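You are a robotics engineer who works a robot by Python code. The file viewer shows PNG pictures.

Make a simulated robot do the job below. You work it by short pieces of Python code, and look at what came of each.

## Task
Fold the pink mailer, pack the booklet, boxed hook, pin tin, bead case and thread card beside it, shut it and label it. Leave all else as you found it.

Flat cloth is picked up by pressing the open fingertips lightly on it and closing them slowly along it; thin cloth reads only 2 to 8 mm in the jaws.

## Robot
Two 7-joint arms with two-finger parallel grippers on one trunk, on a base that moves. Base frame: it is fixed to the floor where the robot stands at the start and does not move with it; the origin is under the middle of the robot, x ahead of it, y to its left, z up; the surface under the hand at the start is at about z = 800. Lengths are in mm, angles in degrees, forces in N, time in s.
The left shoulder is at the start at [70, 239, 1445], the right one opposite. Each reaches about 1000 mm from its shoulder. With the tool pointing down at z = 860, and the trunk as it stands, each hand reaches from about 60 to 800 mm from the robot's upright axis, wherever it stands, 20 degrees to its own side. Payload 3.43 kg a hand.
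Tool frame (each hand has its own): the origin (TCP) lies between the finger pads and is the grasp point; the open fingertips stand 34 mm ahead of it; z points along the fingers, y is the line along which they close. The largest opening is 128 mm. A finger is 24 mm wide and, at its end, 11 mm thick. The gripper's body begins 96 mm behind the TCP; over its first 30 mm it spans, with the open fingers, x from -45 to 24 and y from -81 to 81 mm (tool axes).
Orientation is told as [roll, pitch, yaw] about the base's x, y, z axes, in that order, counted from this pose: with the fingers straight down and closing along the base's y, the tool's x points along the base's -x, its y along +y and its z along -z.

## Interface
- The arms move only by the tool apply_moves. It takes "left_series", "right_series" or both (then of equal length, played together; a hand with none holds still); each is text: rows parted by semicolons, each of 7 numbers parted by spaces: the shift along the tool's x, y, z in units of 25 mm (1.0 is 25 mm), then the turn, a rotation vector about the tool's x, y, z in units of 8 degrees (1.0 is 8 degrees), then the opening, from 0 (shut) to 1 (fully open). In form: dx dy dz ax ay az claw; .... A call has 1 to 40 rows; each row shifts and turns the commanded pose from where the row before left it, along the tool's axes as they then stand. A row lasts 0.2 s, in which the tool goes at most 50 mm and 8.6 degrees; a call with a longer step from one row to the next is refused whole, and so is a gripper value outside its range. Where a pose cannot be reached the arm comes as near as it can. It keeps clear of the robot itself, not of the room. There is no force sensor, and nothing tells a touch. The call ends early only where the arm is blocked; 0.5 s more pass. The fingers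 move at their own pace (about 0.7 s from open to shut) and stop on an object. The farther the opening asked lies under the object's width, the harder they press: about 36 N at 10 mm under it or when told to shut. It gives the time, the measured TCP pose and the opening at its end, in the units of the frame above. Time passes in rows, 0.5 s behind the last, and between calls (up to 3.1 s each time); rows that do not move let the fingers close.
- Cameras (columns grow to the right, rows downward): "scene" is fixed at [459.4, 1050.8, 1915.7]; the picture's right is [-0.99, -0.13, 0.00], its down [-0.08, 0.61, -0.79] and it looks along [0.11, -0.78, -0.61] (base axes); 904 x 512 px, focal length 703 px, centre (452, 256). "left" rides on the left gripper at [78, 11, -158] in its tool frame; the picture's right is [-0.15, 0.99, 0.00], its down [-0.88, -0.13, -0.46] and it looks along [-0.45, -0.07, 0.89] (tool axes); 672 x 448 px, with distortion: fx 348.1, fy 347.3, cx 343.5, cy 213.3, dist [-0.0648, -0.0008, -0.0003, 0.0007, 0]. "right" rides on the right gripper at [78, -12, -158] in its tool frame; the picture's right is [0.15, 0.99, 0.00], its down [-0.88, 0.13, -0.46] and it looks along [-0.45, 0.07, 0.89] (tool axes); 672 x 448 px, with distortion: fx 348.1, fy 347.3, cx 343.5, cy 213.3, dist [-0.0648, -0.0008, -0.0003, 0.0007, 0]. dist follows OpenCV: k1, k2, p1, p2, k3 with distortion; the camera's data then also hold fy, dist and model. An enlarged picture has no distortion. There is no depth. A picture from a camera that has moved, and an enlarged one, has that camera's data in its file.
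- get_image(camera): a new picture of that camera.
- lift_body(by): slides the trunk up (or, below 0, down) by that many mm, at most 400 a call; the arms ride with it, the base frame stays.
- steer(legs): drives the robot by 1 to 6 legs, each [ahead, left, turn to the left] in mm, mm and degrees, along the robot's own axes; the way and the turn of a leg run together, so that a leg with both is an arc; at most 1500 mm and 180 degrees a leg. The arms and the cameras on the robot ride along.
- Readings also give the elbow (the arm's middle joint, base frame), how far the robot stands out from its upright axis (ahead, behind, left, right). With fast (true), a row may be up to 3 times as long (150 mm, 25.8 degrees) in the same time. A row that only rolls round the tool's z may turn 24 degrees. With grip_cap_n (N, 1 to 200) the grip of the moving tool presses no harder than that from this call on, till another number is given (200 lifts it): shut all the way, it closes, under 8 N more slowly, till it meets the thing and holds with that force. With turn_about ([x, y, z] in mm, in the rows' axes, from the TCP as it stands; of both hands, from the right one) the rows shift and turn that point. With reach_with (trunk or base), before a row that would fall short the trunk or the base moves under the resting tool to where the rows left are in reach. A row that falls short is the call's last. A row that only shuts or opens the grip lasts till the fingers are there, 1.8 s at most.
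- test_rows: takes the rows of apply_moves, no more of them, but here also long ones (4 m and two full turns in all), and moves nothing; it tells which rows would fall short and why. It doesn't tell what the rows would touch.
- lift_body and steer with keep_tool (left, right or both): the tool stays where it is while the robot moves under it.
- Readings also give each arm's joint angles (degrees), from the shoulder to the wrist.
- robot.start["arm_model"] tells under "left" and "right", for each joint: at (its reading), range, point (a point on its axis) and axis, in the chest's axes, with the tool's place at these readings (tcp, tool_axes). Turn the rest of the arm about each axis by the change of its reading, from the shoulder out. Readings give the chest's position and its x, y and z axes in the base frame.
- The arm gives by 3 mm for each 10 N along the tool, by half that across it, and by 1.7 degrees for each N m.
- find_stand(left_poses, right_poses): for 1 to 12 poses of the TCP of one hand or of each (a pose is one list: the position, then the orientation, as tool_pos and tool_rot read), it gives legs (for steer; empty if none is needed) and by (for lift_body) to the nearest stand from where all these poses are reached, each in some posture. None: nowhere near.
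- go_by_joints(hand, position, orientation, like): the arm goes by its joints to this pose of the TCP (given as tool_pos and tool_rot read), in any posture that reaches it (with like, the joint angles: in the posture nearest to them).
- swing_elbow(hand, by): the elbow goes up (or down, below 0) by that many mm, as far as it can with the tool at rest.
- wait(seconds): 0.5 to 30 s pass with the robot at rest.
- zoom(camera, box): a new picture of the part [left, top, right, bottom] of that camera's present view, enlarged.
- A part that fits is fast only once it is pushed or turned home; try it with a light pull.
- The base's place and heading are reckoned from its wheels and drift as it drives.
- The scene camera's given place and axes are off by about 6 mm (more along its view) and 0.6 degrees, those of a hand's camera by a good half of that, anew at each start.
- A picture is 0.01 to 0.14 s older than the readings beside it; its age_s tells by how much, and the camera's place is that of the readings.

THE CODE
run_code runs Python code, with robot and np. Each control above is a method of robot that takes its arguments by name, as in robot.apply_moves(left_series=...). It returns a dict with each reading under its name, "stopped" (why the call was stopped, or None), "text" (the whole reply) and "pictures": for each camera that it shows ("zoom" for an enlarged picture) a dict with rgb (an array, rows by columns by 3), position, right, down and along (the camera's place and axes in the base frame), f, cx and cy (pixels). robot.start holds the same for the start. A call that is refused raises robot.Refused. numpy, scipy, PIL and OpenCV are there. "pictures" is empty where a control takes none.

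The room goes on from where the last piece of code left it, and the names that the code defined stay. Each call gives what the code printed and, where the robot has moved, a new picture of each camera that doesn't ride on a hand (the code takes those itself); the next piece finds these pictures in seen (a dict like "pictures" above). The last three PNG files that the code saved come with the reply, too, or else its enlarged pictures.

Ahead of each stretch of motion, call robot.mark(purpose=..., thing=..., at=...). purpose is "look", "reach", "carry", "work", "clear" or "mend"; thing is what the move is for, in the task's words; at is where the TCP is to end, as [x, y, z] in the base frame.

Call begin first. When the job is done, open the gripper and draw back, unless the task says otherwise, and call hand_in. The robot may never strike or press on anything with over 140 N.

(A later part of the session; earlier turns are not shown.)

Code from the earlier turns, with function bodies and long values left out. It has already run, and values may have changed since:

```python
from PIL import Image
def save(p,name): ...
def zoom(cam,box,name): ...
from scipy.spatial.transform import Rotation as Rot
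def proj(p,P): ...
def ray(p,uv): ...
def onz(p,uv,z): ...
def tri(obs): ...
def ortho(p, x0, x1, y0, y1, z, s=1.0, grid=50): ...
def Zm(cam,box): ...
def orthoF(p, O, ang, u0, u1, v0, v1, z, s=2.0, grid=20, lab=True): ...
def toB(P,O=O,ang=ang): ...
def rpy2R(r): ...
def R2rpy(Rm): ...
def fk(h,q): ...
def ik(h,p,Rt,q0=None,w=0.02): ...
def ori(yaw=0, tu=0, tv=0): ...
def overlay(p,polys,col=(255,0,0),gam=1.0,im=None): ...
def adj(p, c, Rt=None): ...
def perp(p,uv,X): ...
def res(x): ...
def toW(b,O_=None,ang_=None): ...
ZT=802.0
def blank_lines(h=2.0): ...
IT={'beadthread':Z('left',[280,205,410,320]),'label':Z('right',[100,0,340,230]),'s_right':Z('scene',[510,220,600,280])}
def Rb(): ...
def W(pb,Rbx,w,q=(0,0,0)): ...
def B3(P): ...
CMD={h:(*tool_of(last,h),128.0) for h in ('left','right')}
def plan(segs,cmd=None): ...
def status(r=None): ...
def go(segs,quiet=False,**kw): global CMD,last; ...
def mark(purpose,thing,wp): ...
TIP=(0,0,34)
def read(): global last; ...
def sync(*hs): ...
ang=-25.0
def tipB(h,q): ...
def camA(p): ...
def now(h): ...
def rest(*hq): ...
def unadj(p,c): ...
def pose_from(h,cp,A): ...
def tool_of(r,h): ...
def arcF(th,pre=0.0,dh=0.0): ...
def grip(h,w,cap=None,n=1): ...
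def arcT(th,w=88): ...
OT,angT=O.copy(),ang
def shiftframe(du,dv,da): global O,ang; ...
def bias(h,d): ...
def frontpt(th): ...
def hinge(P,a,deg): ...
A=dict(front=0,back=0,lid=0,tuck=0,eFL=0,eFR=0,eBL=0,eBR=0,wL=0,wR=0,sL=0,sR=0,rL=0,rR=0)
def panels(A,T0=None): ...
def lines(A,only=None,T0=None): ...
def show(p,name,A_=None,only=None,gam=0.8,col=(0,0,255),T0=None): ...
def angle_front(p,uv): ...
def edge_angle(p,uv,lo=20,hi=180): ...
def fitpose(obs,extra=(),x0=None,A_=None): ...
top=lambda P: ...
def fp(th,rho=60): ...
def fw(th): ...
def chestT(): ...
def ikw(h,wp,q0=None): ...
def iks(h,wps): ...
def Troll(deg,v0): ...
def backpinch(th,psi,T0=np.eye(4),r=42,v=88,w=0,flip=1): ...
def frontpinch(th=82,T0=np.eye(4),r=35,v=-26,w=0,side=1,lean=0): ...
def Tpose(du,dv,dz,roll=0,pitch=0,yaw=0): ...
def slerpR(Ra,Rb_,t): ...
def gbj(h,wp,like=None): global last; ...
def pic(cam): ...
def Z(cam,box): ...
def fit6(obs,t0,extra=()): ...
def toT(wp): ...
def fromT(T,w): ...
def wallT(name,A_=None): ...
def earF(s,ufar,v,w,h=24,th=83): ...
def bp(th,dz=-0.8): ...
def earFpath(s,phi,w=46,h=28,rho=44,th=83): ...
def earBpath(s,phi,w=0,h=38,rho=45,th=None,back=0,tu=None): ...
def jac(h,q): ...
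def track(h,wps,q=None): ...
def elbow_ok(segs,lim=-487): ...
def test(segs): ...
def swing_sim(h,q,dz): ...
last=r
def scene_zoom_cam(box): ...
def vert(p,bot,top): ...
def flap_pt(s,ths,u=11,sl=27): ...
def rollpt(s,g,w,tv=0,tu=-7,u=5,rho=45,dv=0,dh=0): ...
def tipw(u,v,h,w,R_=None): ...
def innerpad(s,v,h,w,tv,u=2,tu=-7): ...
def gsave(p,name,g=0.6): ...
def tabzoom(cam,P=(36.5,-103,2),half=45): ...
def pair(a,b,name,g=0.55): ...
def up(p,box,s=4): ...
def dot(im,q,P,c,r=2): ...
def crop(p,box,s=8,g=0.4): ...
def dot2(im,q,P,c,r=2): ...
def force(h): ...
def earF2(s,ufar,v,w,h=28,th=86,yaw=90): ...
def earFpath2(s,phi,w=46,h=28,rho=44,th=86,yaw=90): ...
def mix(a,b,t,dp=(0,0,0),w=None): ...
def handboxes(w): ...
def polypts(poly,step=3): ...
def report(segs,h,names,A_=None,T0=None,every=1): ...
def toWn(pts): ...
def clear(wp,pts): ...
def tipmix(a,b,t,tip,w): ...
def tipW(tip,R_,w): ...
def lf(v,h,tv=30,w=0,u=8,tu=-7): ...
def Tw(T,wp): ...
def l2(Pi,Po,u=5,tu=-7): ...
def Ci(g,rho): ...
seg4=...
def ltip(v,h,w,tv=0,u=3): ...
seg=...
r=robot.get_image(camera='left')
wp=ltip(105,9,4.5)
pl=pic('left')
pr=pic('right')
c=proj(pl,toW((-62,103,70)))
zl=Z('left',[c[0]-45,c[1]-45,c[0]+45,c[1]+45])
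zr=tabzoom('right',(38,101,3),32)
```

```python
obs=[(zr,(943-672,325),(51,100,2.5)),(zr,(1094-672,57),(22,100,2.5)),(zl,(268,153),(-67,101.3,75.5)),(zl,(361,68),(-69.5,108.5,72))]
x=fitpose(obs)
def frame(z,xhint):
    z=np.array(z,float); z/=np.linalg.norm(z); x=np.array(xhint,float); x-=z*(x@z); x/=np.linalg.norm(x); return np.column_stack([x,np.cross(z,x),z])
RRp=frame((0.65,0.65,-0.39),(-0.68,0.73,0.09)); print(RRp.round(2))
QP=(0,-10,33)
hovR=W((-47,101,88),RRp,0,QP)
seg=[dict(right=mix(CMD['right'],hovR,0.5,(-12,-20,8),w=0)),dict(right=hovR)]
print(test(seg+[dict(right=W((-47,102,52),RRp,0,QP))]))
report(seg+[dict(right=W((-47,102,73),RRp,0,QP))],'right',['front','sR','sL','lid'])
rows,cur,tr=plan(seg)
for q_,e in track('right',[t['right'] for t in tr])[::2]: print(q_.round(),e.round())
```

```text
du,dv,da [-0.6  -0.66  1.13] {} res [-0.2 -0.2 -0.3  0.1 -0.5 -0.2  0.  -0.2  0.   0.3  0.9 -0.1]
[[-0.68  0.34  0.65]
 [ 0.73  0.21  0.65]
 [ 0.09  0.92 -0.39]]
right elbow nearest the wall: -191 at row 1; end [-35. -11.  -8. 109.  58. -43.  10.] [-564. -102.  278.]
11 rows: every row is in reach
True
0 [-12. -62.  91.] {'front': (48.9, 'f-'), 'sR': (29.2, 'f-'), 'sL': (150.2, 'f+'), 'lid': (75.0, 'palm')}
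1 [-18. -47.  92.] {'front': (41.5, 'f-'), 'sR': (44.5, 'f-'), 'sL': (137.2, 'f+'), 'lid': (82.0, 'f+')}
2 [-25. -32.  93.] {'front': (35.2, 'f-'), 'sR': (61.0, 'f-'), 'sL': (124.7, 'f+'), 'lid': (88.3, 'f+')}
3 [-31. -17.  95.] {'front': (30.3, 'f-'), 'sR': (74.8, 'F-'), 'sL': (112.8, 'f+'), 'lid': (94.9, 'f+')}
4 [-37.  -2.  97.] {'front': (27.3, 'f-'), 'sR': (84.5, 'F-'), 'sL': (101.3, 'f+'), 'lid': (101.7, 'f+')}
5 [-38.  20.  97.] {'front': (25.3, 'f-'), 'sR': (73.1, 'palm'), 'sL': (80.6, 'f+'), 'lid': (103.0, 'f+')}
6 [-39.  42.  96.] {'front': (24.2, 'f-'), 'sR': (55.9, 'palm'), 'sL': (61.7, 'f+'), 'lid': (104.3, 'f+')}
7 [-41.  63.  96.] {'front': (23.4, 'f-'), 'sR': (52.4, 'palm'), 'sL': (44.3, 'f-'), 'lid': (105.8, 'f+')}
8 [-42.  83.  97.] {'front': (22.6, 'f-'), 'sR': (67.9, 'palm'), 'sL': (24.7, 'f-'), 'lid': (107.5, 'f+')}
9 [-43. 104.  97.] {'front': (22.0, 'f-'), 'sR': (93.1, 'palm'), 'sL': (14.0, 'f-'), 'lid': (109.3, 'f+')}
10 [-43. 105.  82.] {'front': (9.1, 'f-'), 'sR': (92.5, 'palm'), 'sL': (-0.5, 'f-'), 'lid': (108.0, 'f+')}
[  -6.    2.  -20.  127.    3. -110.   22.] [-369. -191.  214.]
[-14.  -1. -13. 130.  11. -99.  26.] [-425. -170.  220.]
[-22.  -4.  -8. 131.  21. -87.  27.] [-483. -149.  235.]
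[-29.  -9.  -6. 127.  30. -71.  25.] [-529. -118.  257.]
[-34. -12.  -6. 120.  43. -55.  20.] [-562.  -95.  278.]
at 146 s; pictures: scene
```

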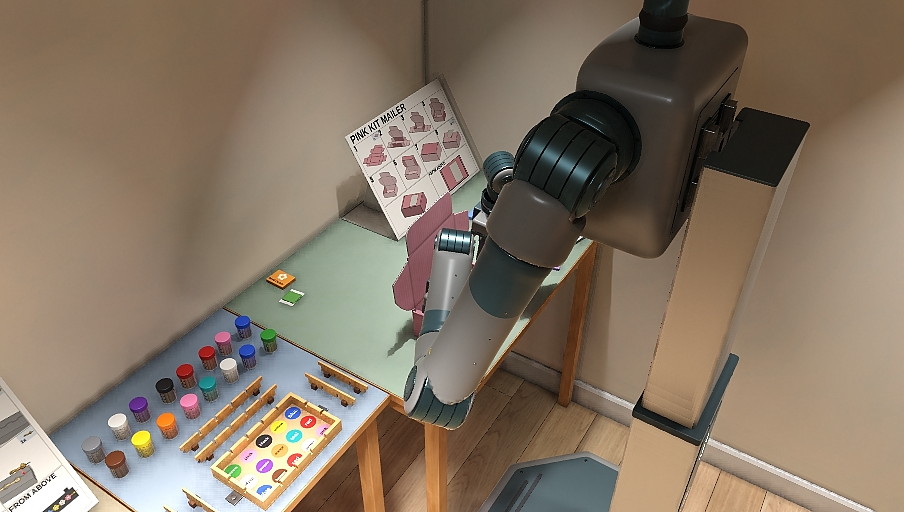

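```python
hovR=W((-48,102.5,87),RRp,0,QP)
seg=[dict(right=mix(CMD['right'],hovR,0.5,(-12,-20,8),w=0)),dict(right=hovR)]
mark('reach','mailer: top of the left side wall',hovR)
if test(seg): go(seg,grip_cap_n=200)
zl=Z('left',[260,50,400,230]); pr=pic('right')
p,Rm=now('right'); im=(255*(zl['rgb']/255.)**0.45).astype(np.uint8).copy()
for xx in (-12,0,12):
    P=p+Rm@np.array([xx,-10,33.]); print(B3(P).round(1)); dot(im,zl,P,(255,0,0),3); dot(im,zl,P-np.array([0,0,B3(P)[2]-76]),(0,255,0),3)
Image.fromarray(im).save('a.png'); gsave(pr,'b.png',0.6)
```

```text
right elbow nearest the wall: -190 at row 1; end [-36. -12.  -8. 116.  53. -47.  14.] [-573.  -89.  287.]
10 rows: every row is in reach
t 148.4 10 rows
left tcp [ -1.  102.1  45.1] err [ 0.2 -2.9  2.4] rot err [ 0.3  0.6 -0. ] w 8.8 /4 q [14, 19, -59, 110, 16, -98, 66] elb [-173.  406.  246.]
right tcp [-64.9  80.8 108.5] err [ 1.2 -2.3 -0.6] rot err [ 0.2  0.1 -0.3] w 0.0 /0 q [-29, 10, -28, 116, 37, -26, 48] elb [-517. -222.  260.]
[-38.1  91.   86.4]
[-46.1  99.8  87.5]
[-54.2 108.6  88.6]
at 148 s; pictures: scene, a.png, b.png
```

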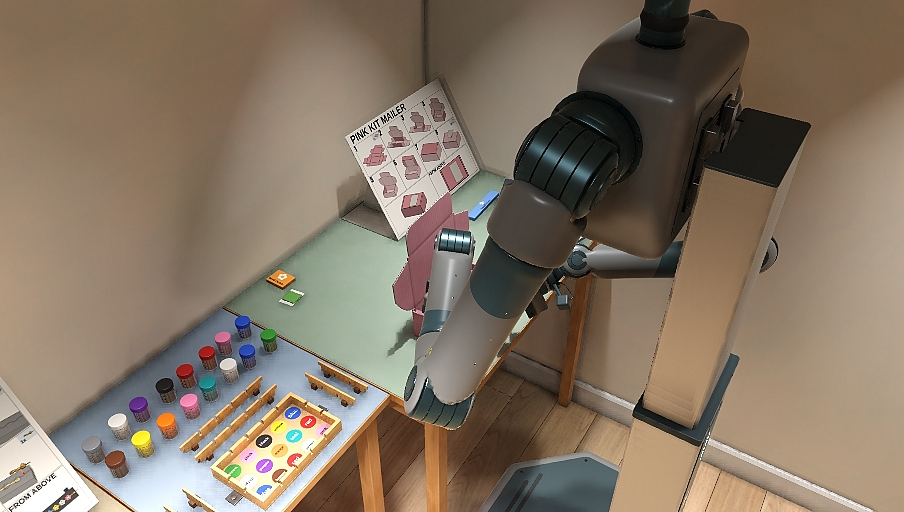

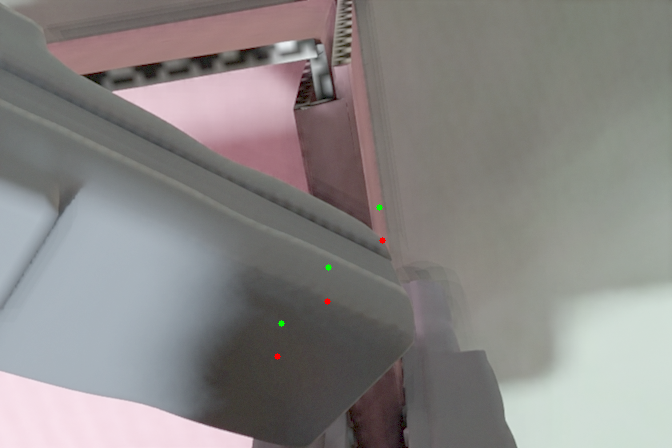

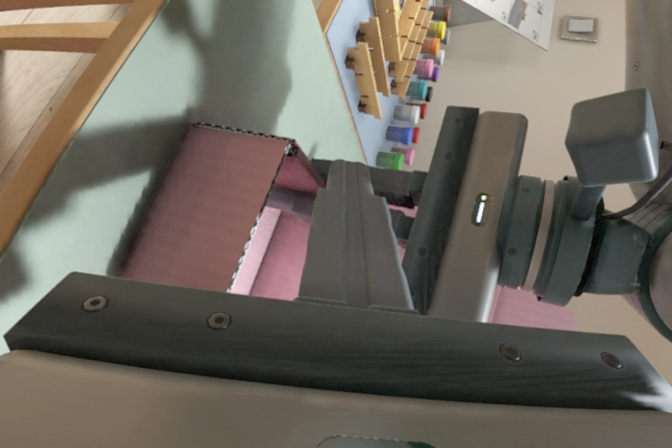

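```python
wr=W((-48,102.5,57),RRp,0,QP)
mark('work','mailer: left tabs into their slots',wr)
seg=[dict(right=W((-48,102.5,76),RRp,0,QP)),dict(right=wr,left=ltip(105,5,4.5),n=4)]
if test(seg): go(seg)
print(force('right'),force('left'))
c=proj(pic('left'),toW((-62,102,70))); zl2=Z('left',[c[0]-45,c[1]-45,c[0]+45,c[1]+45])
zr2=Z('right',[230,110,350,230]); pair(zl2,zr2,'a.png',0.45)
```

```text
right elbow nearest the wall: -253 at row 5; end [-27.  11. -31. 110.  40. -21.  47.] [-522. -253.  254.]
5 rows: every row is in reach
t 149.9 5 rows
left tcp [ -2.2 104.2  42.6] err [-1.  -0.8  3.9] rot err [0.4 0.5 0.1] w 8.6 /4 q [14, 19, -59, 110, 16, -98, 66] elb [-173.  406.  246.]
right tcp [-63.3  80.   89.8] err [ 2.7 -3.1 10.7] rot err [ 1.8 -1.8 -0.5] w 0.0 /0 q [-27, 13, -32, 111, 42, -18, 46] elb [-503. -246.  257.]
[10. -0. 70.] [-5. -8. 12.]
at 150 s; pictures: scene, a.png
```

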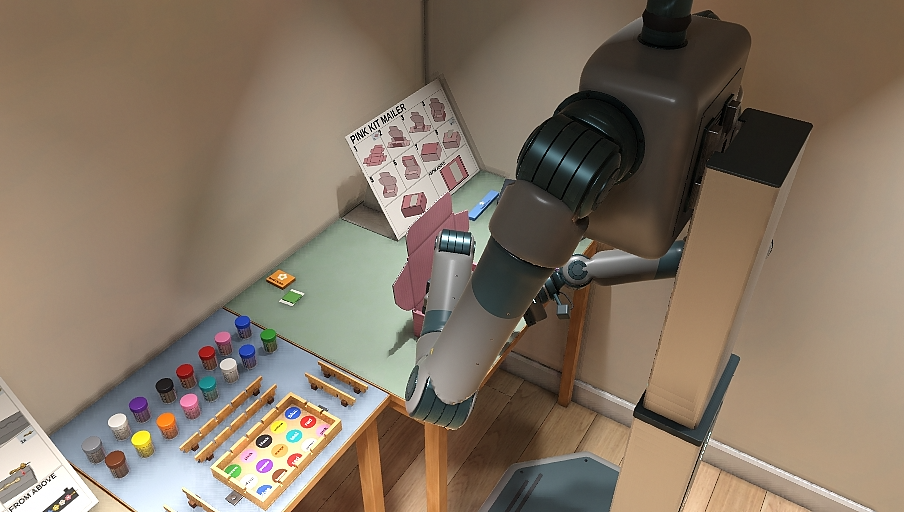

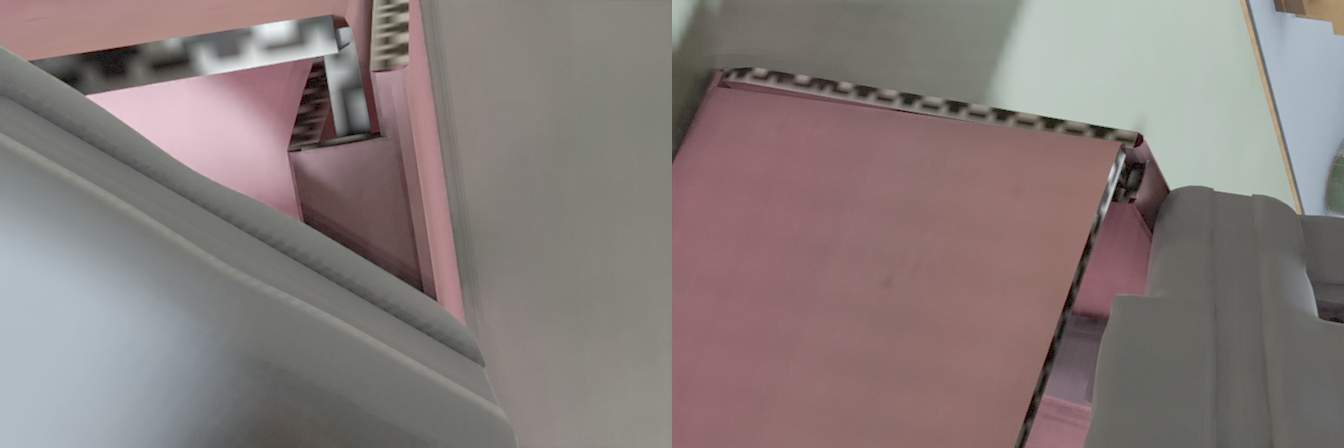

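```python
wr=W((-49,101,88),RRp,0,QP)
mark('clear','mailer: left side wall',wr)
seg=[dict(left=ltip(105.5,8,4.5)),dict(left=ltip(105.5,9,20),n=2,jump=True),dict(right=W((-48,102.5,74),RRp,0,QP),n=3),dict(right=wr)]
if test(seg): go(seg)
pl=pic('left'); show(pl,'b.png',gam=0.6)
c=proj(pl,toW((-62,102,70))); zl3=Z('left',[c[0]-45,c[1]-45,c[0]+45,c[1]+45])
pair(zl2,zl3,'a.png',0.45)
```

```text
right elbow nearest the wall: -252 at row 1; end [-29.   9. -28. 116.  37. -27.  48.] [-538. -241.  257.]
7 rows: every row is in reach
t 152.5 7 rows
left tcp [ -1.8 103.5  44.9] err [-0.6 -2.   2.2] rot err [0.3 0.5 0.1] w 20.1 /20 q [14, 19, -59, 110, 16, -98, 66] elb [-176.  404.  249.]
right tcp [-66.3  79.9 109.1] err [ 0.7 -1.7 -1. ] rot err [ 0.1 -0.1 -0.2] w 0.0 /0 q [-30, 10, -28, 116, 37, -26, 48] elb [-520. -219.  259.]
at 152 s; pictures: scene, b.png, a.png
```

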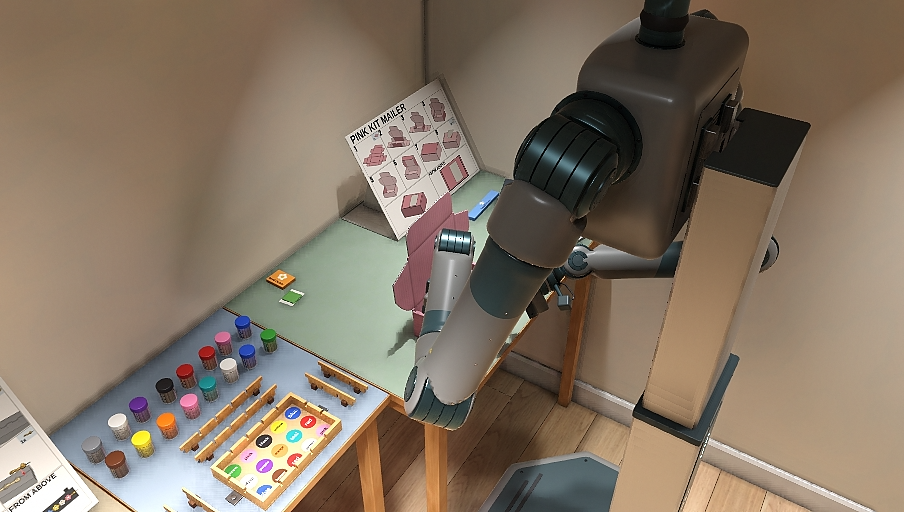

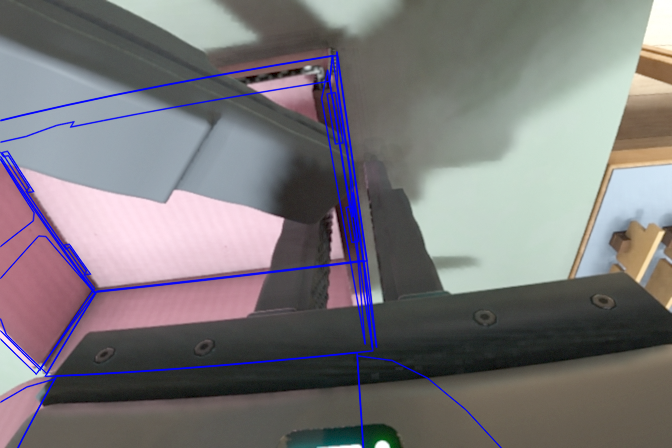

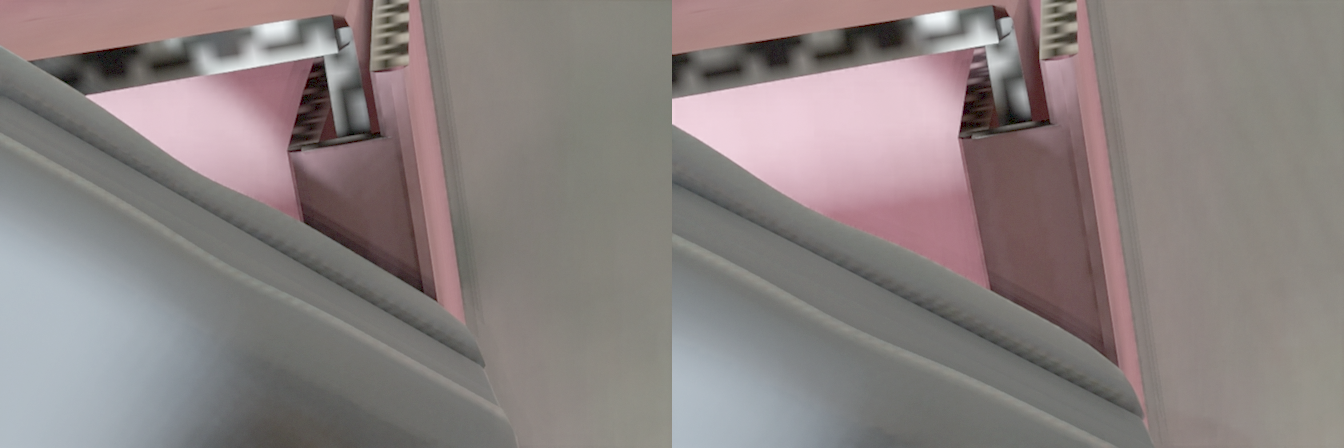

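```python
x=fitpose([(zl3,(288,139),(-67,101.3,75.5)),(zl3,(386,57),(-69.5,108.5,72))]+obs[:2]) 
ps=pic('scene')
zb_=Z('scene',[250,255,325,320]); zh=Z('scene',[455,180,515,230])
o1=orthoF(zb_,OT,angT,300,480,80,220,ZT+8,3.5,20); o2=orthoF(zh,OT,angT,80,260,-520,-310,ZT+12,3.5,20)
Image.fromarray(np.hstack([o1,o2])).save('a.png')
o3=orthoF(IT['bk_left'],OT,angT,-170,20,-490,-230,ZT+10,2.5,20); o4=orthoF(IT['s_right'],OT,angT,-170,20,-490,-230,ZT+10,2.5,20)
Image.fromarray(np.hstack([o3,o4])).save('b.png')
pair(zb_,zh,'c.png',0.9)
print(toB(toW((0,0,0)),OT,angT),ang-angT)
```

```text
du,dv,da [-1.7  -0.44  0.67] {} res [ 0.1  0.2 -0.   0.5  1.  -0.  -0.1 -0.5 -0.3 -0.  -0.7 -0.4]
[-30.9    6.23] 3.0617538355695366
at 152 s; pictures: a.png, b.png, c.png
```

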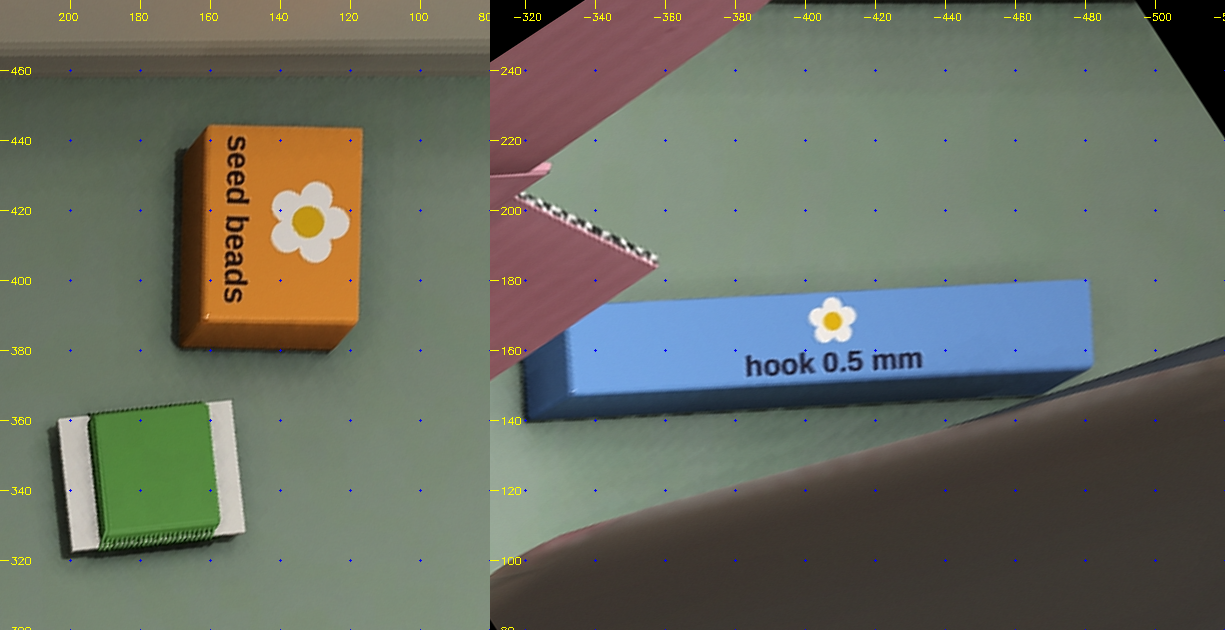

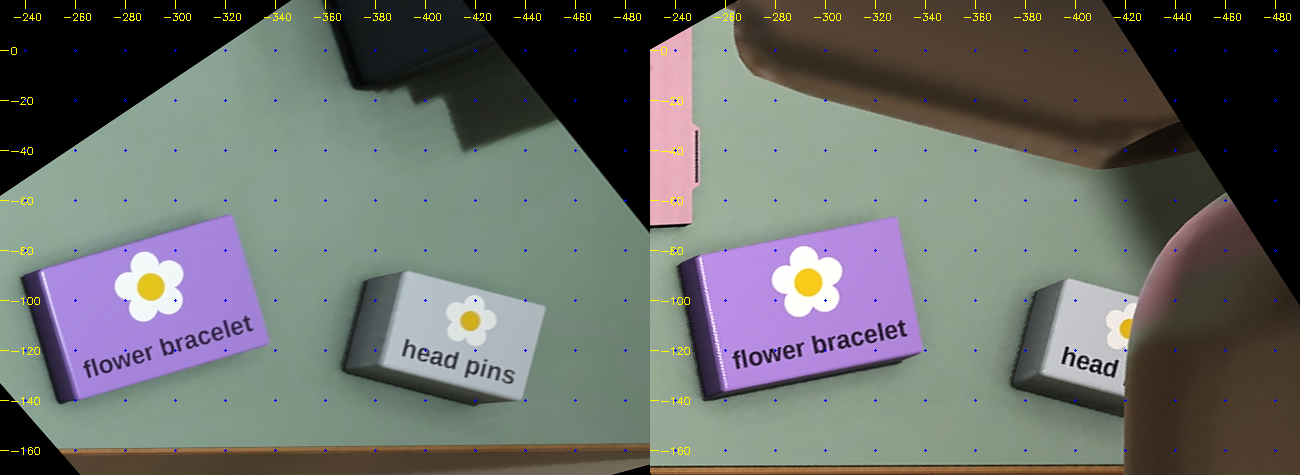

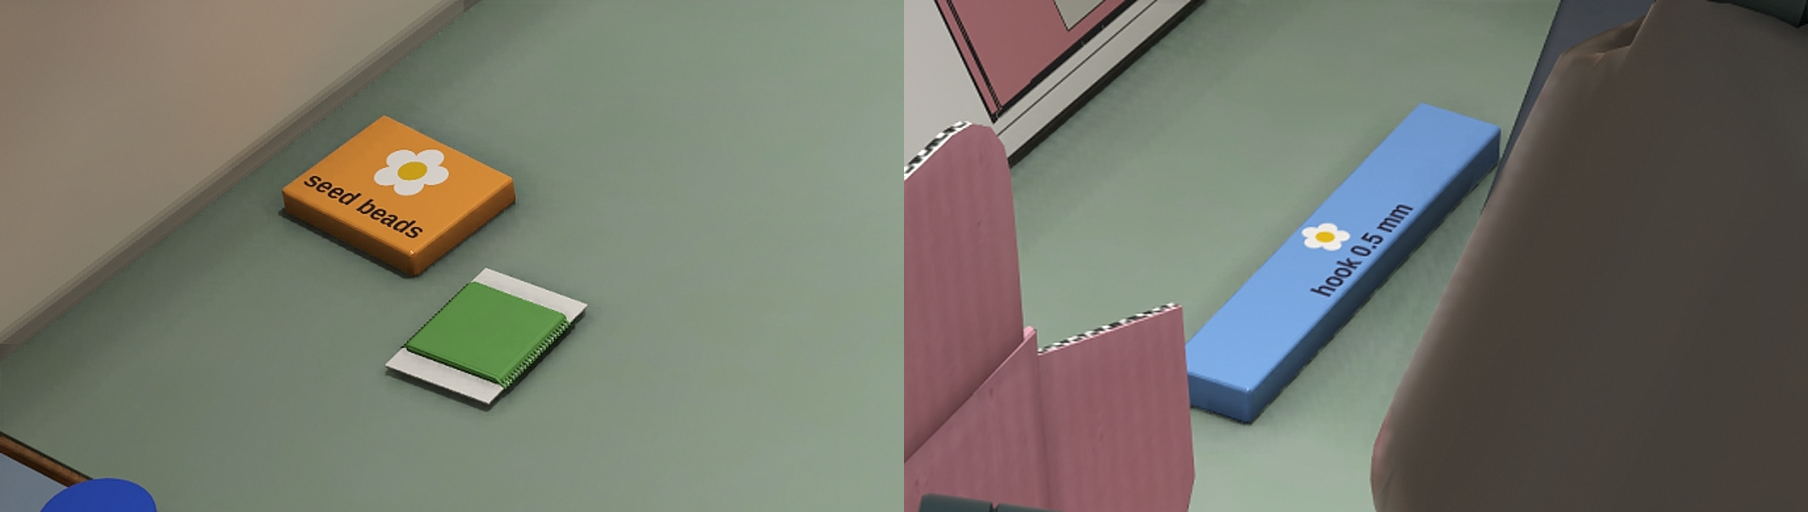

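```python
shiftframe(*x[:3])
def RT(): return Rot.from_euler('z',angT,degrees=True).as_matrix()
def WT(pt,yaw,w,tu=0,tv=0,q=TIP):
    """table-frame waypoint; tu,tv lean in the hand's own yawed axes"""
    Rw=RT()@Rot.from_euler('z',yaw,degrees=True).as_matrix()@ori(0,tu,tv)
    P=np.r_[OT,ZT]+RT()@np.array(pt,float); return (P-Rw@np.array(q,float),Rw,float(w))
def T3(P): return np.r_[toB(P,OT,angT),P[2]-ZT]
for nm,wp in dict(bead0=WT((414.5,141,2),-1,60),bead15=WT((414.5,141,3),-1,60,-15),bead22=WT((414.5,141,3),-1,60,-22),thr=WT((347,173,1),-84,55),thrH=WT((347,173,60),-84,55),beadH=WT((400,145,60),-1,60,-22)).items():
    q,e,pts=ikw('left',wp); print(nm,q.round(),round(e,1),pts[3].round())
hb=WT((-101,-296,55),16.3,96,-5)
seg=[dict(right=tipmix(CMD['right'],hb,0.25,(-60,15,108),10)),dict(right=tipmix(CMD['right'],hb,0.7,(-80,-170,105),60)),dict(right=hb)]
pb=[dict(right=WT((-101,-296,2),16.3,96,-5)),dict(right=WT((-101,-296,95),16.3,70,-5)),dict(right=W((25,-35,100),ori(0,-5,0),70,TIP)),dict(right=W((25,-35,5),ori(0,-5,0),70,TIP)),dict(right=W((15,-40,100),ori(0,-5,0),70,TIP))]
ph=[dict(right=W((-20,-200,110),ori(35,0,0),50,TIP)),dict(right=WT((60,-300,115),70,50)),dict(right=WT((163,-400,100),93,45)),dict(right=WT((163,-400,3),93,45))]
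rows,cur,tr=plan(seg+pb+ph)
for t,(q_,e) in list(zip(tr,track('right',[t['right'] for t in tr])))[::3]: p,Rm,w=t['right']; print(T3(p+Rm@TIP).round(),q_.round(),e.round())
```

```text
bead0 [ 59.  -6. -52.  10.  43. -53.  15.] 69.2 [ 69. 208. 446.]
bead15 [ 57.  -7. -49.  10.  35. -45.  18.] 30.5 [ 61. 204. 434.]
bead22 [ 56.  -7. -49.  10.  32. -40.  21.] 14.4 [ 56. 202. 427.]
thr [ 58.  -5. -48.  10.  41. -61. -70.] 23.2 [ 68. 219. 439.]
thrH [ 62.  -5. -45.  10.  40. -69. -70.] 4.9 [ 82. 216. 468.]
beadH [ 52.   2. -51.  38.  28. -60.  31.] 0.0 [ 51. 271. 398.]
[-85.  78. 100.] [-29.  13. -26. 121.  35. -35.  49.] [-533. -266.  262.]
[-95. -20. 107.] [-24.  26. -22. 131.  35. -57.  51.] [-485. -363.  275.]
[-100. -131.  105.] [-17.  41. -22. 134.  40. -72.  47.] [-422. -458.  318.]
[-102. -232.   79.] [-12.  50. -25. 131.  40. -79.  37.] [-387. -508.  360.]
[-101. -296.   28.] [-10.  52. -30. 122.  34. -78.  27.] [-378. -514.  368.]
[-101. -296.   64.] [-10.  54. -29. 127.  36. -82.  29.] [-373. -526.  381.]
[ -74. -219.   96.] [  1.  43. -34. 132.  33. -98.  37.] [-326. -469.  322.]
[ -33. -104.   99.] [  10.   25.  -41.  126.   24. -110.   44.] [-264. -351.  259.]
[ -5. -28.  68.] [   9.   11.  -40.  114.   13. -110.   40.] [-260. -252.  231.]
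[ -9. -29.  37.] [   8.   12.  -41.  111.   12. -105.   40.] [-272. -256.  229.]
[-20. -65. 102.] [  10.   16.  -39.  122.   19. -115.   36.] [-257. -290.  240.]
[ -35. -163.  108.] [   6.   26.  -28.  126.   28. -115.    9.] [-287. -360.  258.]
[  10. -248.  112.] [   7.   27.  -15.  118.   31. -115.  -27.] [-280. -378.  268.]
[  86. -325.  111.] [  13.   23.   -3.  103.   26. -114.  -68.] [-232. -355.  270.]
[ 163. -400.  100.] [  26.   11.   19.   82.    1. -110. -115.] [-141. -278.  284.]
[ 163. -400.    3.] [  26.    7.   25.   68.   -5.  -95. -119.] [-142. -255.  278.]
at 152 s; pictures: none, as the robot has not moved
```

```python
def family(h,wp,q0,n=9,step=12):
    q=ikw(h,wp,q0)[0]; out=[]
    for sgn in (-1,1):
        qq=q.copy(); prev=None
        for i in range(n if sgn>0 else n):
            if i or sgn>0:
                out.append(qq.copy())
            for k in range(6):
                nv=np.linalg.svd(jac(h,qq)[2])[2][-1]
                if prev is None: nv=nv*sgn*np.sign(nv[2])
                elif nv@prev<0: nv=-nv
                prev=nv; qq=track(h,[wp],qq+nv*step/6)[0][0]
    out.sort(key=lambda q:q[2]); return out
def elb(h,q):
    c,Rc=chestT(); return T3(c+Rc@jac(h,q)[3][3])
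def jsim(h,qa,qb,n=9,names=()):
    c,Rc=chestT(); P_=panels(A); pts={k:polypts(P_[k]) for k in names}
    for t in np.linspace(0,1,n):
        q=np.array(qa)+(np.array(qb)-np.array(qa))*t; P,Rm,J,ps=jac(h,q); wp=(c+Rc@P,Rc@Rm,CMD[h][2])
        print(round(t,2),'tip',T3(c+Rc@(P+Rm@np.array(TIP))).round(),'elb',elb(h,q).round(),{k:clear(wp,v) for k,v in pts.items()})
hb=WT((-101,-296,70),16.3,96,-5)
for q in family('right',hb,[-10,30,-10,125,30,-90,20],6): print(q.round(),elb('right',q).round())
```

```text
[  3.  63. -48. 128.  38. -74.  40.] [-324. -559.  432.]
[ -3.  60. -39. 128.  38. -78.  36.] [-344. -549.  413.]
[ -8.  56. -31. 128.  37. -81.  31.] [-365. -534.  391.]
[-12.  51. -23. 128.  36. -85.  26.] [-386. -514.  367.]
[-15.  46. -16. 128.  35. -89.  20.] [-407. -487.  342.]
[-17.  40. -10. 128.  33. -94.  14.] [-424. -456.  317.]
[-18.  33.  -5. 128.  30. -98.   7.] [-438. -419.  293.]
[ -18.   27.    1.  128.   27. -101.   -0.] [-446. -380.  272.]
[ -18.   20.    5.  128.   23. -105.   -8.] [-449. -338.  254.]
[ -17.   14.   10.  128.   19. -108.  -15.] [-447. -296.  240.]
[ -16.    8.   15.  128.   15. -110.  -23.] [-440. -254.  229.]
at 152 s; pictures: none, as the robot has not moved
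```

```python
qt=ikw('right',hb,[-18,27,1,128,27,-101,0])[0]
jsim('right',last['right_joint angles'],qt,11,('front','sR','sL','lid'))
print()
wp1=tipmix(CMD['right'],hb,0.3,(-65,5,115),30)
q1=track('right',[t['right'] for t in plan([dict(right=wp1)])[2]])[-1][0]
jsim('right',q1,qt,9,('front','sR'))
```

```text
0.0 tip [-83. 108.  99.] elb [-539. -243.  261.] {'front': (23.3, 'f-'), 'sR': (97.2, 'palm'), 'sL': (15.9, 'f-'), 'lid': (110.8, 'f+')}
0.1 tip [-81.  80.  81.] elb [-530. -257.  259.] {'front': (8.5, 'f-'), 'sR': (61.1, 'palm'), 'sL': (23.7, 'f+'), 'lid': (108.7, 'f+')}
0.2 tip [-80.  48.  64.] elb [-521. -271.  258.] {'front': (-1.3, 'f-'), 'sR': (30.8, 'palm'), 'sL': (50.0, 'f+'), 'lid': (107.8, 'f+')}
0.3 tip [-79.  13.  51.] elb [-512. -285.  257.] {'front': (-4.6, 'F-'), 'sR': (34.1, 'palm'), 'sL': (85.5, 'f+'), 'lid': (109.5, 'f+')}
0.4 tip [-78. -26.  40.] elb [-502. -299.  257.] {'front': (-8.5, 'F-'), 'sR': (26.1, 'F-'), 'sL': (124.7, 'f+'), 'lid': (113.3, 'f+')}
0.5 tip [-79. -69.  34.] elb [-493. -313.  258.] {'front': (-8.3, 'F-'), 'sR': (-4.9, 'F-'), 'sL': (167.1, 'f+'), 'lid': (118.2, 'f+')}
0.6 tip [ -80. -113.   32.] elb [-483. -327.  260.] {'front': (2.1, 'f+'), 'sR': (-2.9, 'f+'), 'sL': (212.1, 'f+'), 'lid': (124.0, 'f+')}
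0.7 tip [ -83. -159.   34.] elb [-474. -341.  262.] {'front': (44.0, 'f+'), 'sR': (41.5, 'f+'), 'sL': (254.3, 'palm'), 'lid': (140.0, 'f+')}
0.8 tip [ -87. -205.   41.] elb [-464. -354.  265.] {'front': (90.2, 'f+'), 'sR': (87.0, 'f+'), 'sL': (284.9, 'palm'), 'lid': (155.6, 'palm')}
0.9 tip [ -93. -251.   53.] elb [-455. -368.  268.] {'front': (134.0, 'f+'), 'sR': (131.5, 'f+'), 'sL': (314.0, 'palm'), 'lid': (173.2, 'palm')}
1.0 tip [-101. -296.   70.] elb [-446. -381.  272.] {'front': (167.4, 'palm'), 'sR': (165.0, 'palm'), 'sL': (344.2, 'palm'), 'lid': (195.6, 'palm')}

0.0 tip [-98.   6. 115.] elb [-498. -336.  268.] {'front': (34.2, 'f-'), 'sR': (88.3, 'palm')}
0.12 tip [-92. -28.  98.] elb [-491. -341.  268.] {'front': (16.0, 'f-'), 'sR': (59.7, 'F-')}
0.25 tip [-88. -65.  83.] elb [-485. -347.  268.] {'front': (2.1, 'f-'), 'sR': (27.7, 'f-')}
0.38 tip [ -85. -103.   73.] elb [-478. -353.  268.] {'front': (-0.4, 'f-'), 'sR': (-3.2, 'f-')}
0.5 tip [ -84. -143.   65.] elb [-471. -358.  268.] {'front': (26.6, 'f+'), 'sR': (24.1, 'f+')}
0.62 tip [ -85. -182.   61.] elb [-465. -364.  269.] {'front': (66.8, 'f+'), 'sR': (64.3, 'f+')}
0.75 tip [ -88. -221.   61.] elb [-458. -370.  270.] {'front': (105.6, 'f+'), 'sR': (102.6, 'f+')}
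0.88 tip [ -94. -259.   64.] elb [-452. -375.  271.] {'front': (141.9, 'f+'), 'sR': (139.4, 'f+')}
1.0 tip [-101. -296.   70.] elb [-446. -381.  272.] {'front': (167.4, 'palm'), 'sR': (165.0, 'palm')}
at 152 s; pictures: none, as the robot has not moved
```

```python
pre=WT((-98,-165,108),10,80,-7,-6)
seg=[dict(right=tipmix(CMD['right'],pre,0.3,(-55,35,108),20),left=ltip(105.5,95,22)),dict(right=pre,left=W((15,265,100),ori(0,-12,0),60,TIP))]
print(test(seg)); report(seg,'right',['front','sR'],every=2); report(seg,'left',['sL','wL'],every=2)
q1=track('right',[t['right'] for t in plan(seg)[2]])[-1][0]
hb=WT((-101,-296,62),16.3,96,-5); qt=ikw('right',hb,[-18,27,1,128,27,-101,0])[0]
jsim('right',q1,qt,6,('front','sR'))
```

```text
right elbow nearest the wall: -442 at row 10; end [ -3.  39. -32. 136.  32. -98.  41.] [-348. -442.  299.]
10 rows: every row is in reach
True
0 [-46.  82. 100.] {'front': (19.8, 'f-'), 'sR': (70.1, 'palm')}
2 [-55.  35. 108.] {'front': (18.5, 'f-'), 'sR': (67.1, 'palm')}
4 [-62. -21. 107.] {'front': (15.3, 'f-'), 'sR': (57.4, 'F-')}
6 [-68. -78. 106.] {'front': (18.4, 'f-'), 'sR': (17.0, 'f-')}
8 [ -74. -136.  107.] {'front': (42.1, 'f+'), 'sR': (41.8, 'f+')}
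0 [  5. 106.  38.] {'sL': (7.5, 'f+'), 'wL': (50.1, 'palm')}
2 [  3. 106.  95.] {'sL': (21.6, 'f+'), 'wL': (62.2, 'palm')}
4 [  6. 151.  96.] {'sL': (26.0, 'f-'), 'wL': (59.5, 'f-')}
6 [ 10. 197.  98.] {'sL': (59.6, 'f-'), 'wL': (60.1, 'f-')}
8 [ 13. 242.  99.] {'sL': (98.3, 'f-'), 'wL': (74.0, 'F-')}
0.0 tip [ -98. -165.  108.] elb [-348. -442.  299.] {'front': (61.3, 'f+'), 'sR': (58.7, 'f+')}
0.2 tip [ -86. -183.  102.] elb [-366. -429.  290.] {'front': (74.3, 'f+'), 'sR': (70.8, 'f+')}
0.4 tip [ -80. -205.   94.] elb [-385. -417.  283.] {'front': (93.9, 'f+'), 'sR': (89.3, 'f+')}
0.6 tip [ -79. -232.   85.] elb [-405. -405.  278.] {'front': (117.9, 'f+'), 'sR': (113.7, 'f+')}
0.8 tip [ -86. -263.   74.] elb [-426. -392.  274.] {'front': (145.7, 'f+'), 'sR': (142.8, 'f+')}
1.0 tip [-101. -296.   62.] elb [-448. -379.  272.] {'front': (161.2, 'palm'), 'sR': (158.8, 'palm')}
at 152 s; pictures: scene
```

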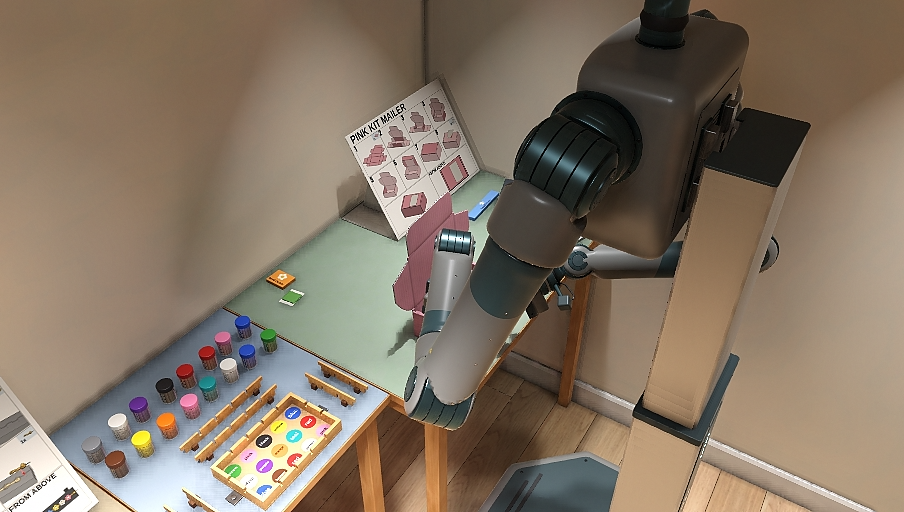

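```python
pre=WT((-98,-135,112),10,96,-7,-4)
seg=[dict(right=tipmix(CMD['right'],pre,0.3,(-55,38,110),15),left=ltip(105.5,95,22)),dict(right=pre,left=W((15,265,100),ori(0,-12,0),60,TIP))]
gb=WT((-101,-296,2),16.3,96,-5)
mark('reach','booklet',gb)
if test(seg): go(seg)
jsim('right',last['right_joint angles'],qt,6,('front','sR'))
pr=pic('right'); show(pr,'a.png',gam=0.7); pl=pic('left'); show(pl,'b.png',gam=0.7)
```

```text
right elbow nearest the wall: -403 at row 10; end [  -1.   33.  -36.  137.   26. -105.   41.] [-337. -403.  274.]
10 rows: every row is in reach
t 155.7 10 rows
left tcp [  7.9 265.2 134.8] err [0.  0.2 1.5] rot err [ 0.4  0.7 -0.1] w 60.1 /60 q [10, 41, -48, 132, 25, -99, 63] elb [-196.  557.  312.]
right tcp [ -77.4 -139.   141.8] err [ 0.9 -0.  -3.9] rot err [-0.1 -0.1  0. ] w 95.6 /96 q [-1, 33, -36, 138, 25, -105, 42] elb [-327. -392.  274.]
0.0 tip [ -99. -134.  110.] elb [-337. -404.  272.] {'front': (41.8, 'f+'), 'sR': (46.1, 'f+')}
0.2 tip [ -88. -157.  102.] elb [-357. -398.  269.] {'front': (32.4, 'f+'), 'sR': (31.4, 'f+')}
0.4 tip [ -82. -185.   92.] elb [-379. -393.  267.] {'front': (32.2, 'f+'), 'sR': (29.7, 'f+')}
0.6 tip [ -82. -218.   82.] elb [-401. -389.  267.] {'front': (56.1, 'f+'), 'sR': (52.7, 'f+')}
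0.8 tip [ -87. -255.   71.] elb [-423. -384.  268.] {'front': (90.6, 'f+'), 'sR': (88.1, 'f+')}
1.0 tip [-100. -296.   60.] elb [-446. -379.  270.] {'front': (130.8, 'F+'), 'sR': (128.3, 'F+')}
at 156 s; pictures: scene, a.png, b.png
```

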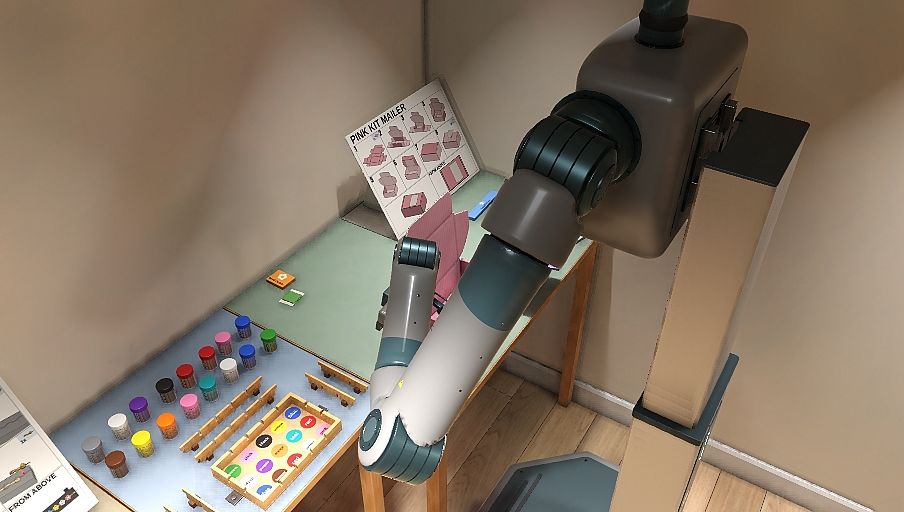

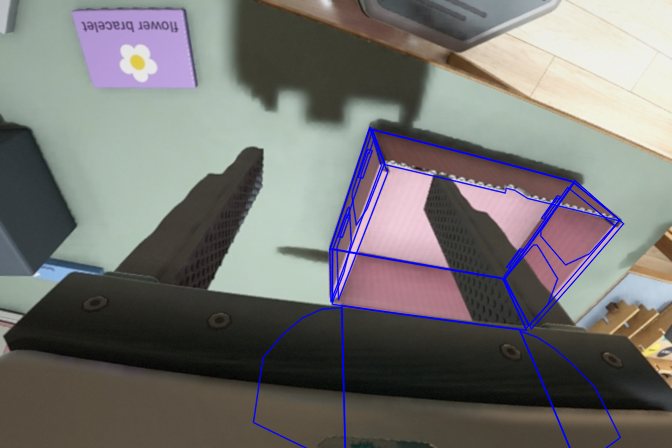

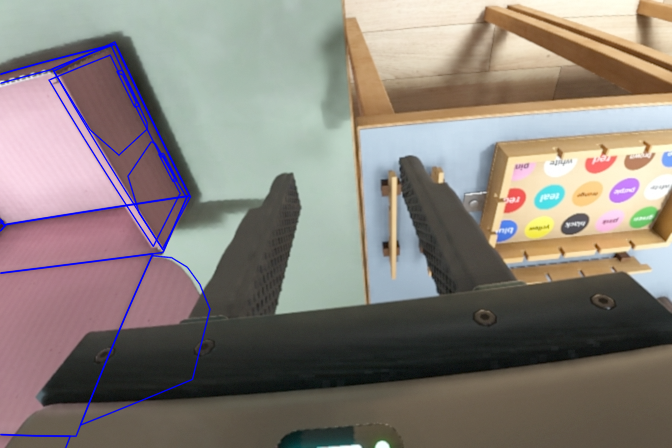

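```python
zk=Z('right',[55,0,215,105]); 
o=orthoF(zk,OT,angT,-160,-40,-360,-230,ZT+6,5,10); Image.fromarray(o).save('a.png')
zt=Z('right',[480,180,600,300]); zt2=Z('left',[0,150,90,260]); pair(zt,zt2,'b.png',0.6)
```

```text
at 156 s; pictures: a.png, b.png
```

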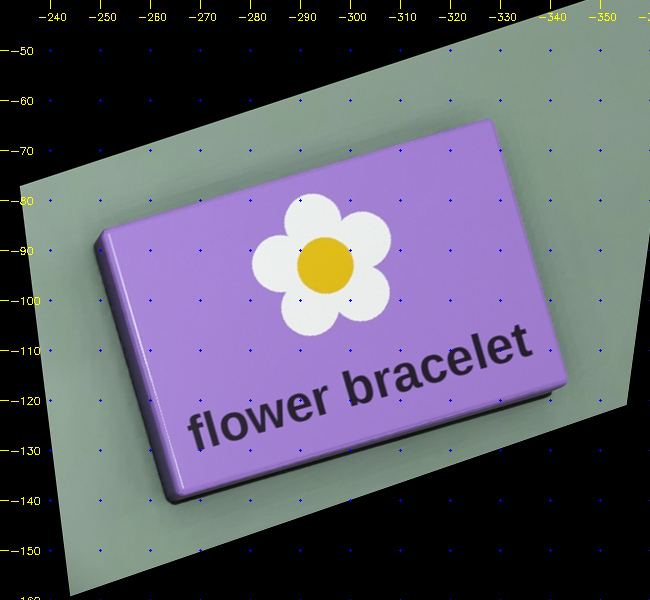

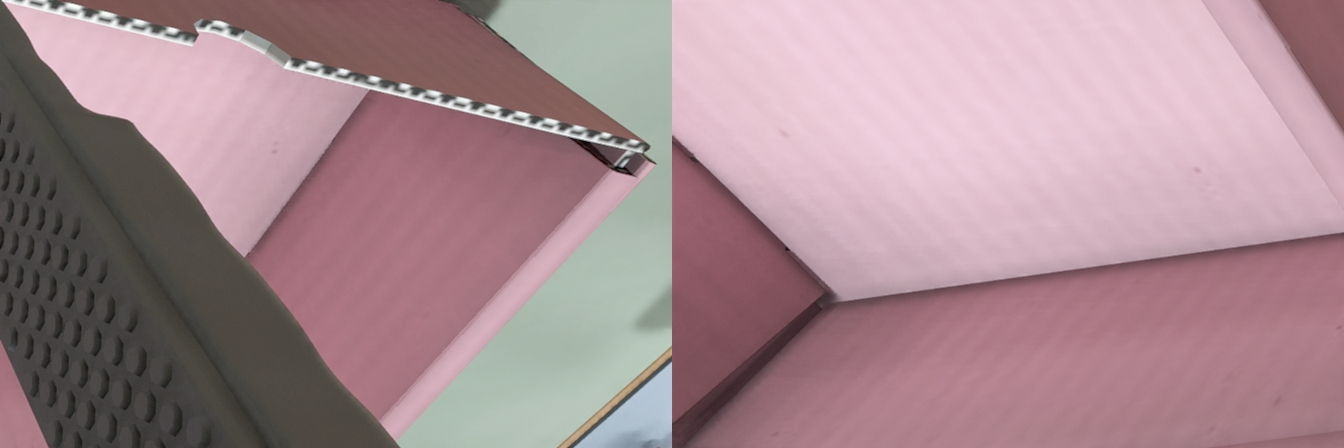

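```python
hb=WT((-102,-297,45),16.1,96,-5); qt=ikw('right',hb,[-18,27,1,128,27,-101,0])[0]
jsim('right',last['right_joint angles'],qt,6,('front','sR'))
gbj('right',hb,qt)
pr=pic('right'); 
o=orthoF(pr,OT,angT,-170,20,-490,-230,ZT+6,2.5,20); Image.fromarray(o).save('a.png'); save(pr,'b.png')
```

```text
0.0 tip [ -99. -134.  110.] elb [-337. -404.  272.] {'front': (41.8, 'f+'), 'sR': (46.1, 'f+')}
0.2 tip [ -88. -156.   99.] elb [-358. -398.  269.] {'front': (29.7, 'f+'), 'sR': (28.6, 'f+')}
0.4 tip [ -82. -184.   87.] elb [-381. -392.  267.] {'front': (27.7, 'f+'), 'sR': (24.8, 'f+')}
0.6 tip [ -82. -217.   73.] elb [-404. -387.  266.] {'front': (53.9, 'f+'), 'sR': (50.5, 'f+')}
0.8 tip [ -88. -255.   59.] elb [-428. -381.  267.] {'front': (90.4, 'f+'), 'sR': (87.9, 'f+')}
1.0 tip [-102. -297.   45.] elb [-452. -376.  270.] {'front': (129.0, 'F+'), 'sR': (126.6, 'F+')}
None 157.7
left tcp [  8.  264.9 134.8] err [ 0.1 -0.1  1.5] rot err [ 0.4  0.7 -0.1] w 60.1 /60 q [10, 41, -48, 132, 25, -99, 63] elb [-191.  558.  310.]
right tcp [ -91.8 -299.4   78.1] err [ 0.1 -1.3 -0.8] rot err [ 0.1  0.3 -0.1] w 95.6 /96 q [-20, 27, -1, 126, 26, -97, 0] elb [-446. -362.  272.]
at 158 s; pictures: scene, a.png, b.png
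```

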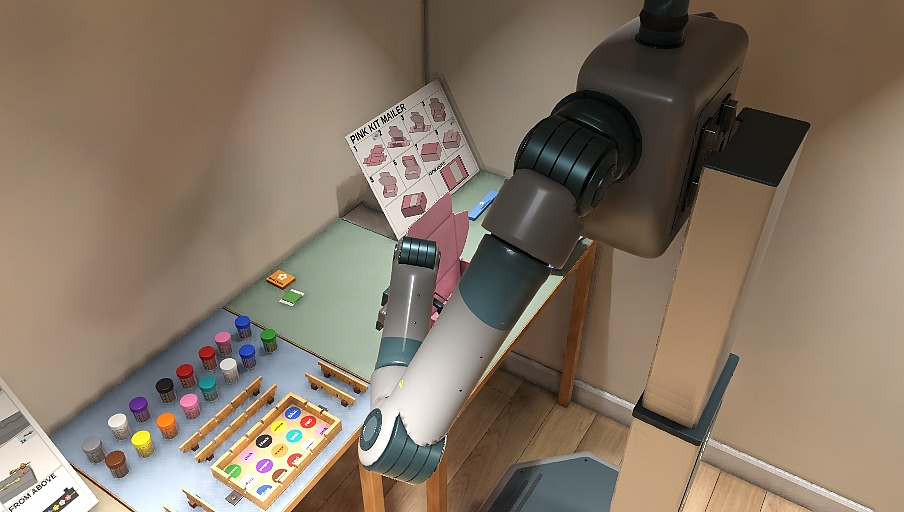

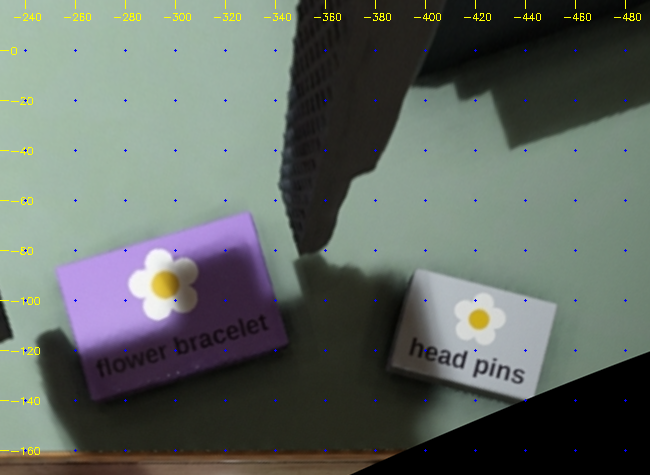

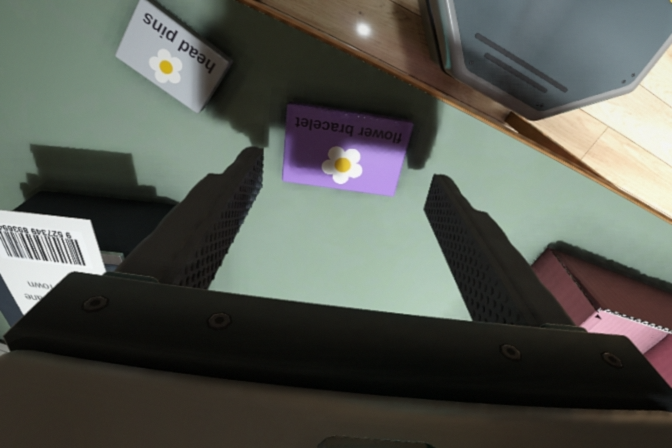

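```python
IT['tin1']=Z('right',[105,0,245,120]); IT['lab1']=Z('right',[0,180,200,330])
gb=WT((-102,-297,2.2),16.1,96,-5)
mark('reach','booklet',gb)
seg=[dict(right=WT((-102,-297,12),16.1,96,-5)),dict(right=gb,n=2),dict(right=(gb[0],gb[1],73),jump=True)]
if test(seg): go(seg,grip_cap_n=200)
Rbk=ori(0,-5,0)
above=W((23,-35,95),Rbk,73,TIP)
seg=[dict(right=WT((-100,-293,25),16.1,73,-5)),dict(right=WT((-78,-235,92),13,73,-5)),dict(right=above)]
down=[dict(right=W((25,-35,15),Rbk,73,TIP)),dict(right=W((25,-35,5),Rbk,73,TIP))]
print(test(seg+down)); report(seg+down,'right',['sR','back','lid','tuck','wR'],every=2)
```

```text
right elbow nearest the wall: -374 at row 1; end [-20.  26.  -3. 119.  23. -91.  -2.] [-456. -371.  268.]
4 rows: every row is in reach
t 159.2 4 rows
left tcp [  8.  264.9 134.8] err [ 0.  -0.1  1.5] rot err [ 0.4  0.7 -0.1] w 60.1 /60 q [10, 41, -48, 132, 25, -99, 63] elb [-194.  557.  314.]
right tcp [ -92.1 -300.4   33.8] err [-0.2 -2.2 -2.3] rot err [0.3 0.1 0. ] w 80.8 /73 q [-20, 26, -3, 119, 24, -90, -2] elb [-449. -352.  268.]
right elbow nearest the wall: -375 at row 1; end [   0.    2.  -28.  106.   -0. -101.   24.] [-323. -186.  216.]
12 rows: every row is in reach
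True
0 [ -87. -294.   25.] {'sR': (130.3, 'palm'), 'back': (198.4, 'palm'), 'lid': (189.5, 'palm'), 'tuck': (199.0, 'palm'), 'wR': (160.9, 'palm')}
2 [ -70. -256.   70.] {'sR': (98.7, 'f+'), 'back': (173.9, 'f+'), 'lid': (156.1, 'palm'), 'tuck': (158.8, 'palm'), 'wR': (137.9, 'palm')}
4 [ -44. -197.   93.] {'sR': (44.5, 'f+'), 'back': (123.6, 'f+'), 'lid': (111.7, 'palm'), 'tuck': (111.9, 'palm'), 'wR': (110.2, 'palm')}
6 [ -11. -116.   94.] {'sR': (34.2, 'f+'), 'back': (80.0, 'f+'), 'lid': (68.7, 'palm'), 'tuck': (67.4, 'palm'), 'wR': (70.3, 'palm')}
8 [ 23. -35.  95.] {'sR': (33.1, 'f-'), 'back': (47.2, 'f+'), 'lid': (37.8, 'palm'), 'tuck': (32.8, 'palm'), 'wR': (41.2, 'palm')}
10 [ 25. -35.  15.] {'sR': (20.0, 'F-'), 'back': (33.7, 'f-'), 'lid': (23.8, 'palm'), 'tuck': (34.0, 'body'), 'wR': (23.8, 'palm')}
at 159 s; pictures: scene, 559_zoom.png, 560_zoom.png
```

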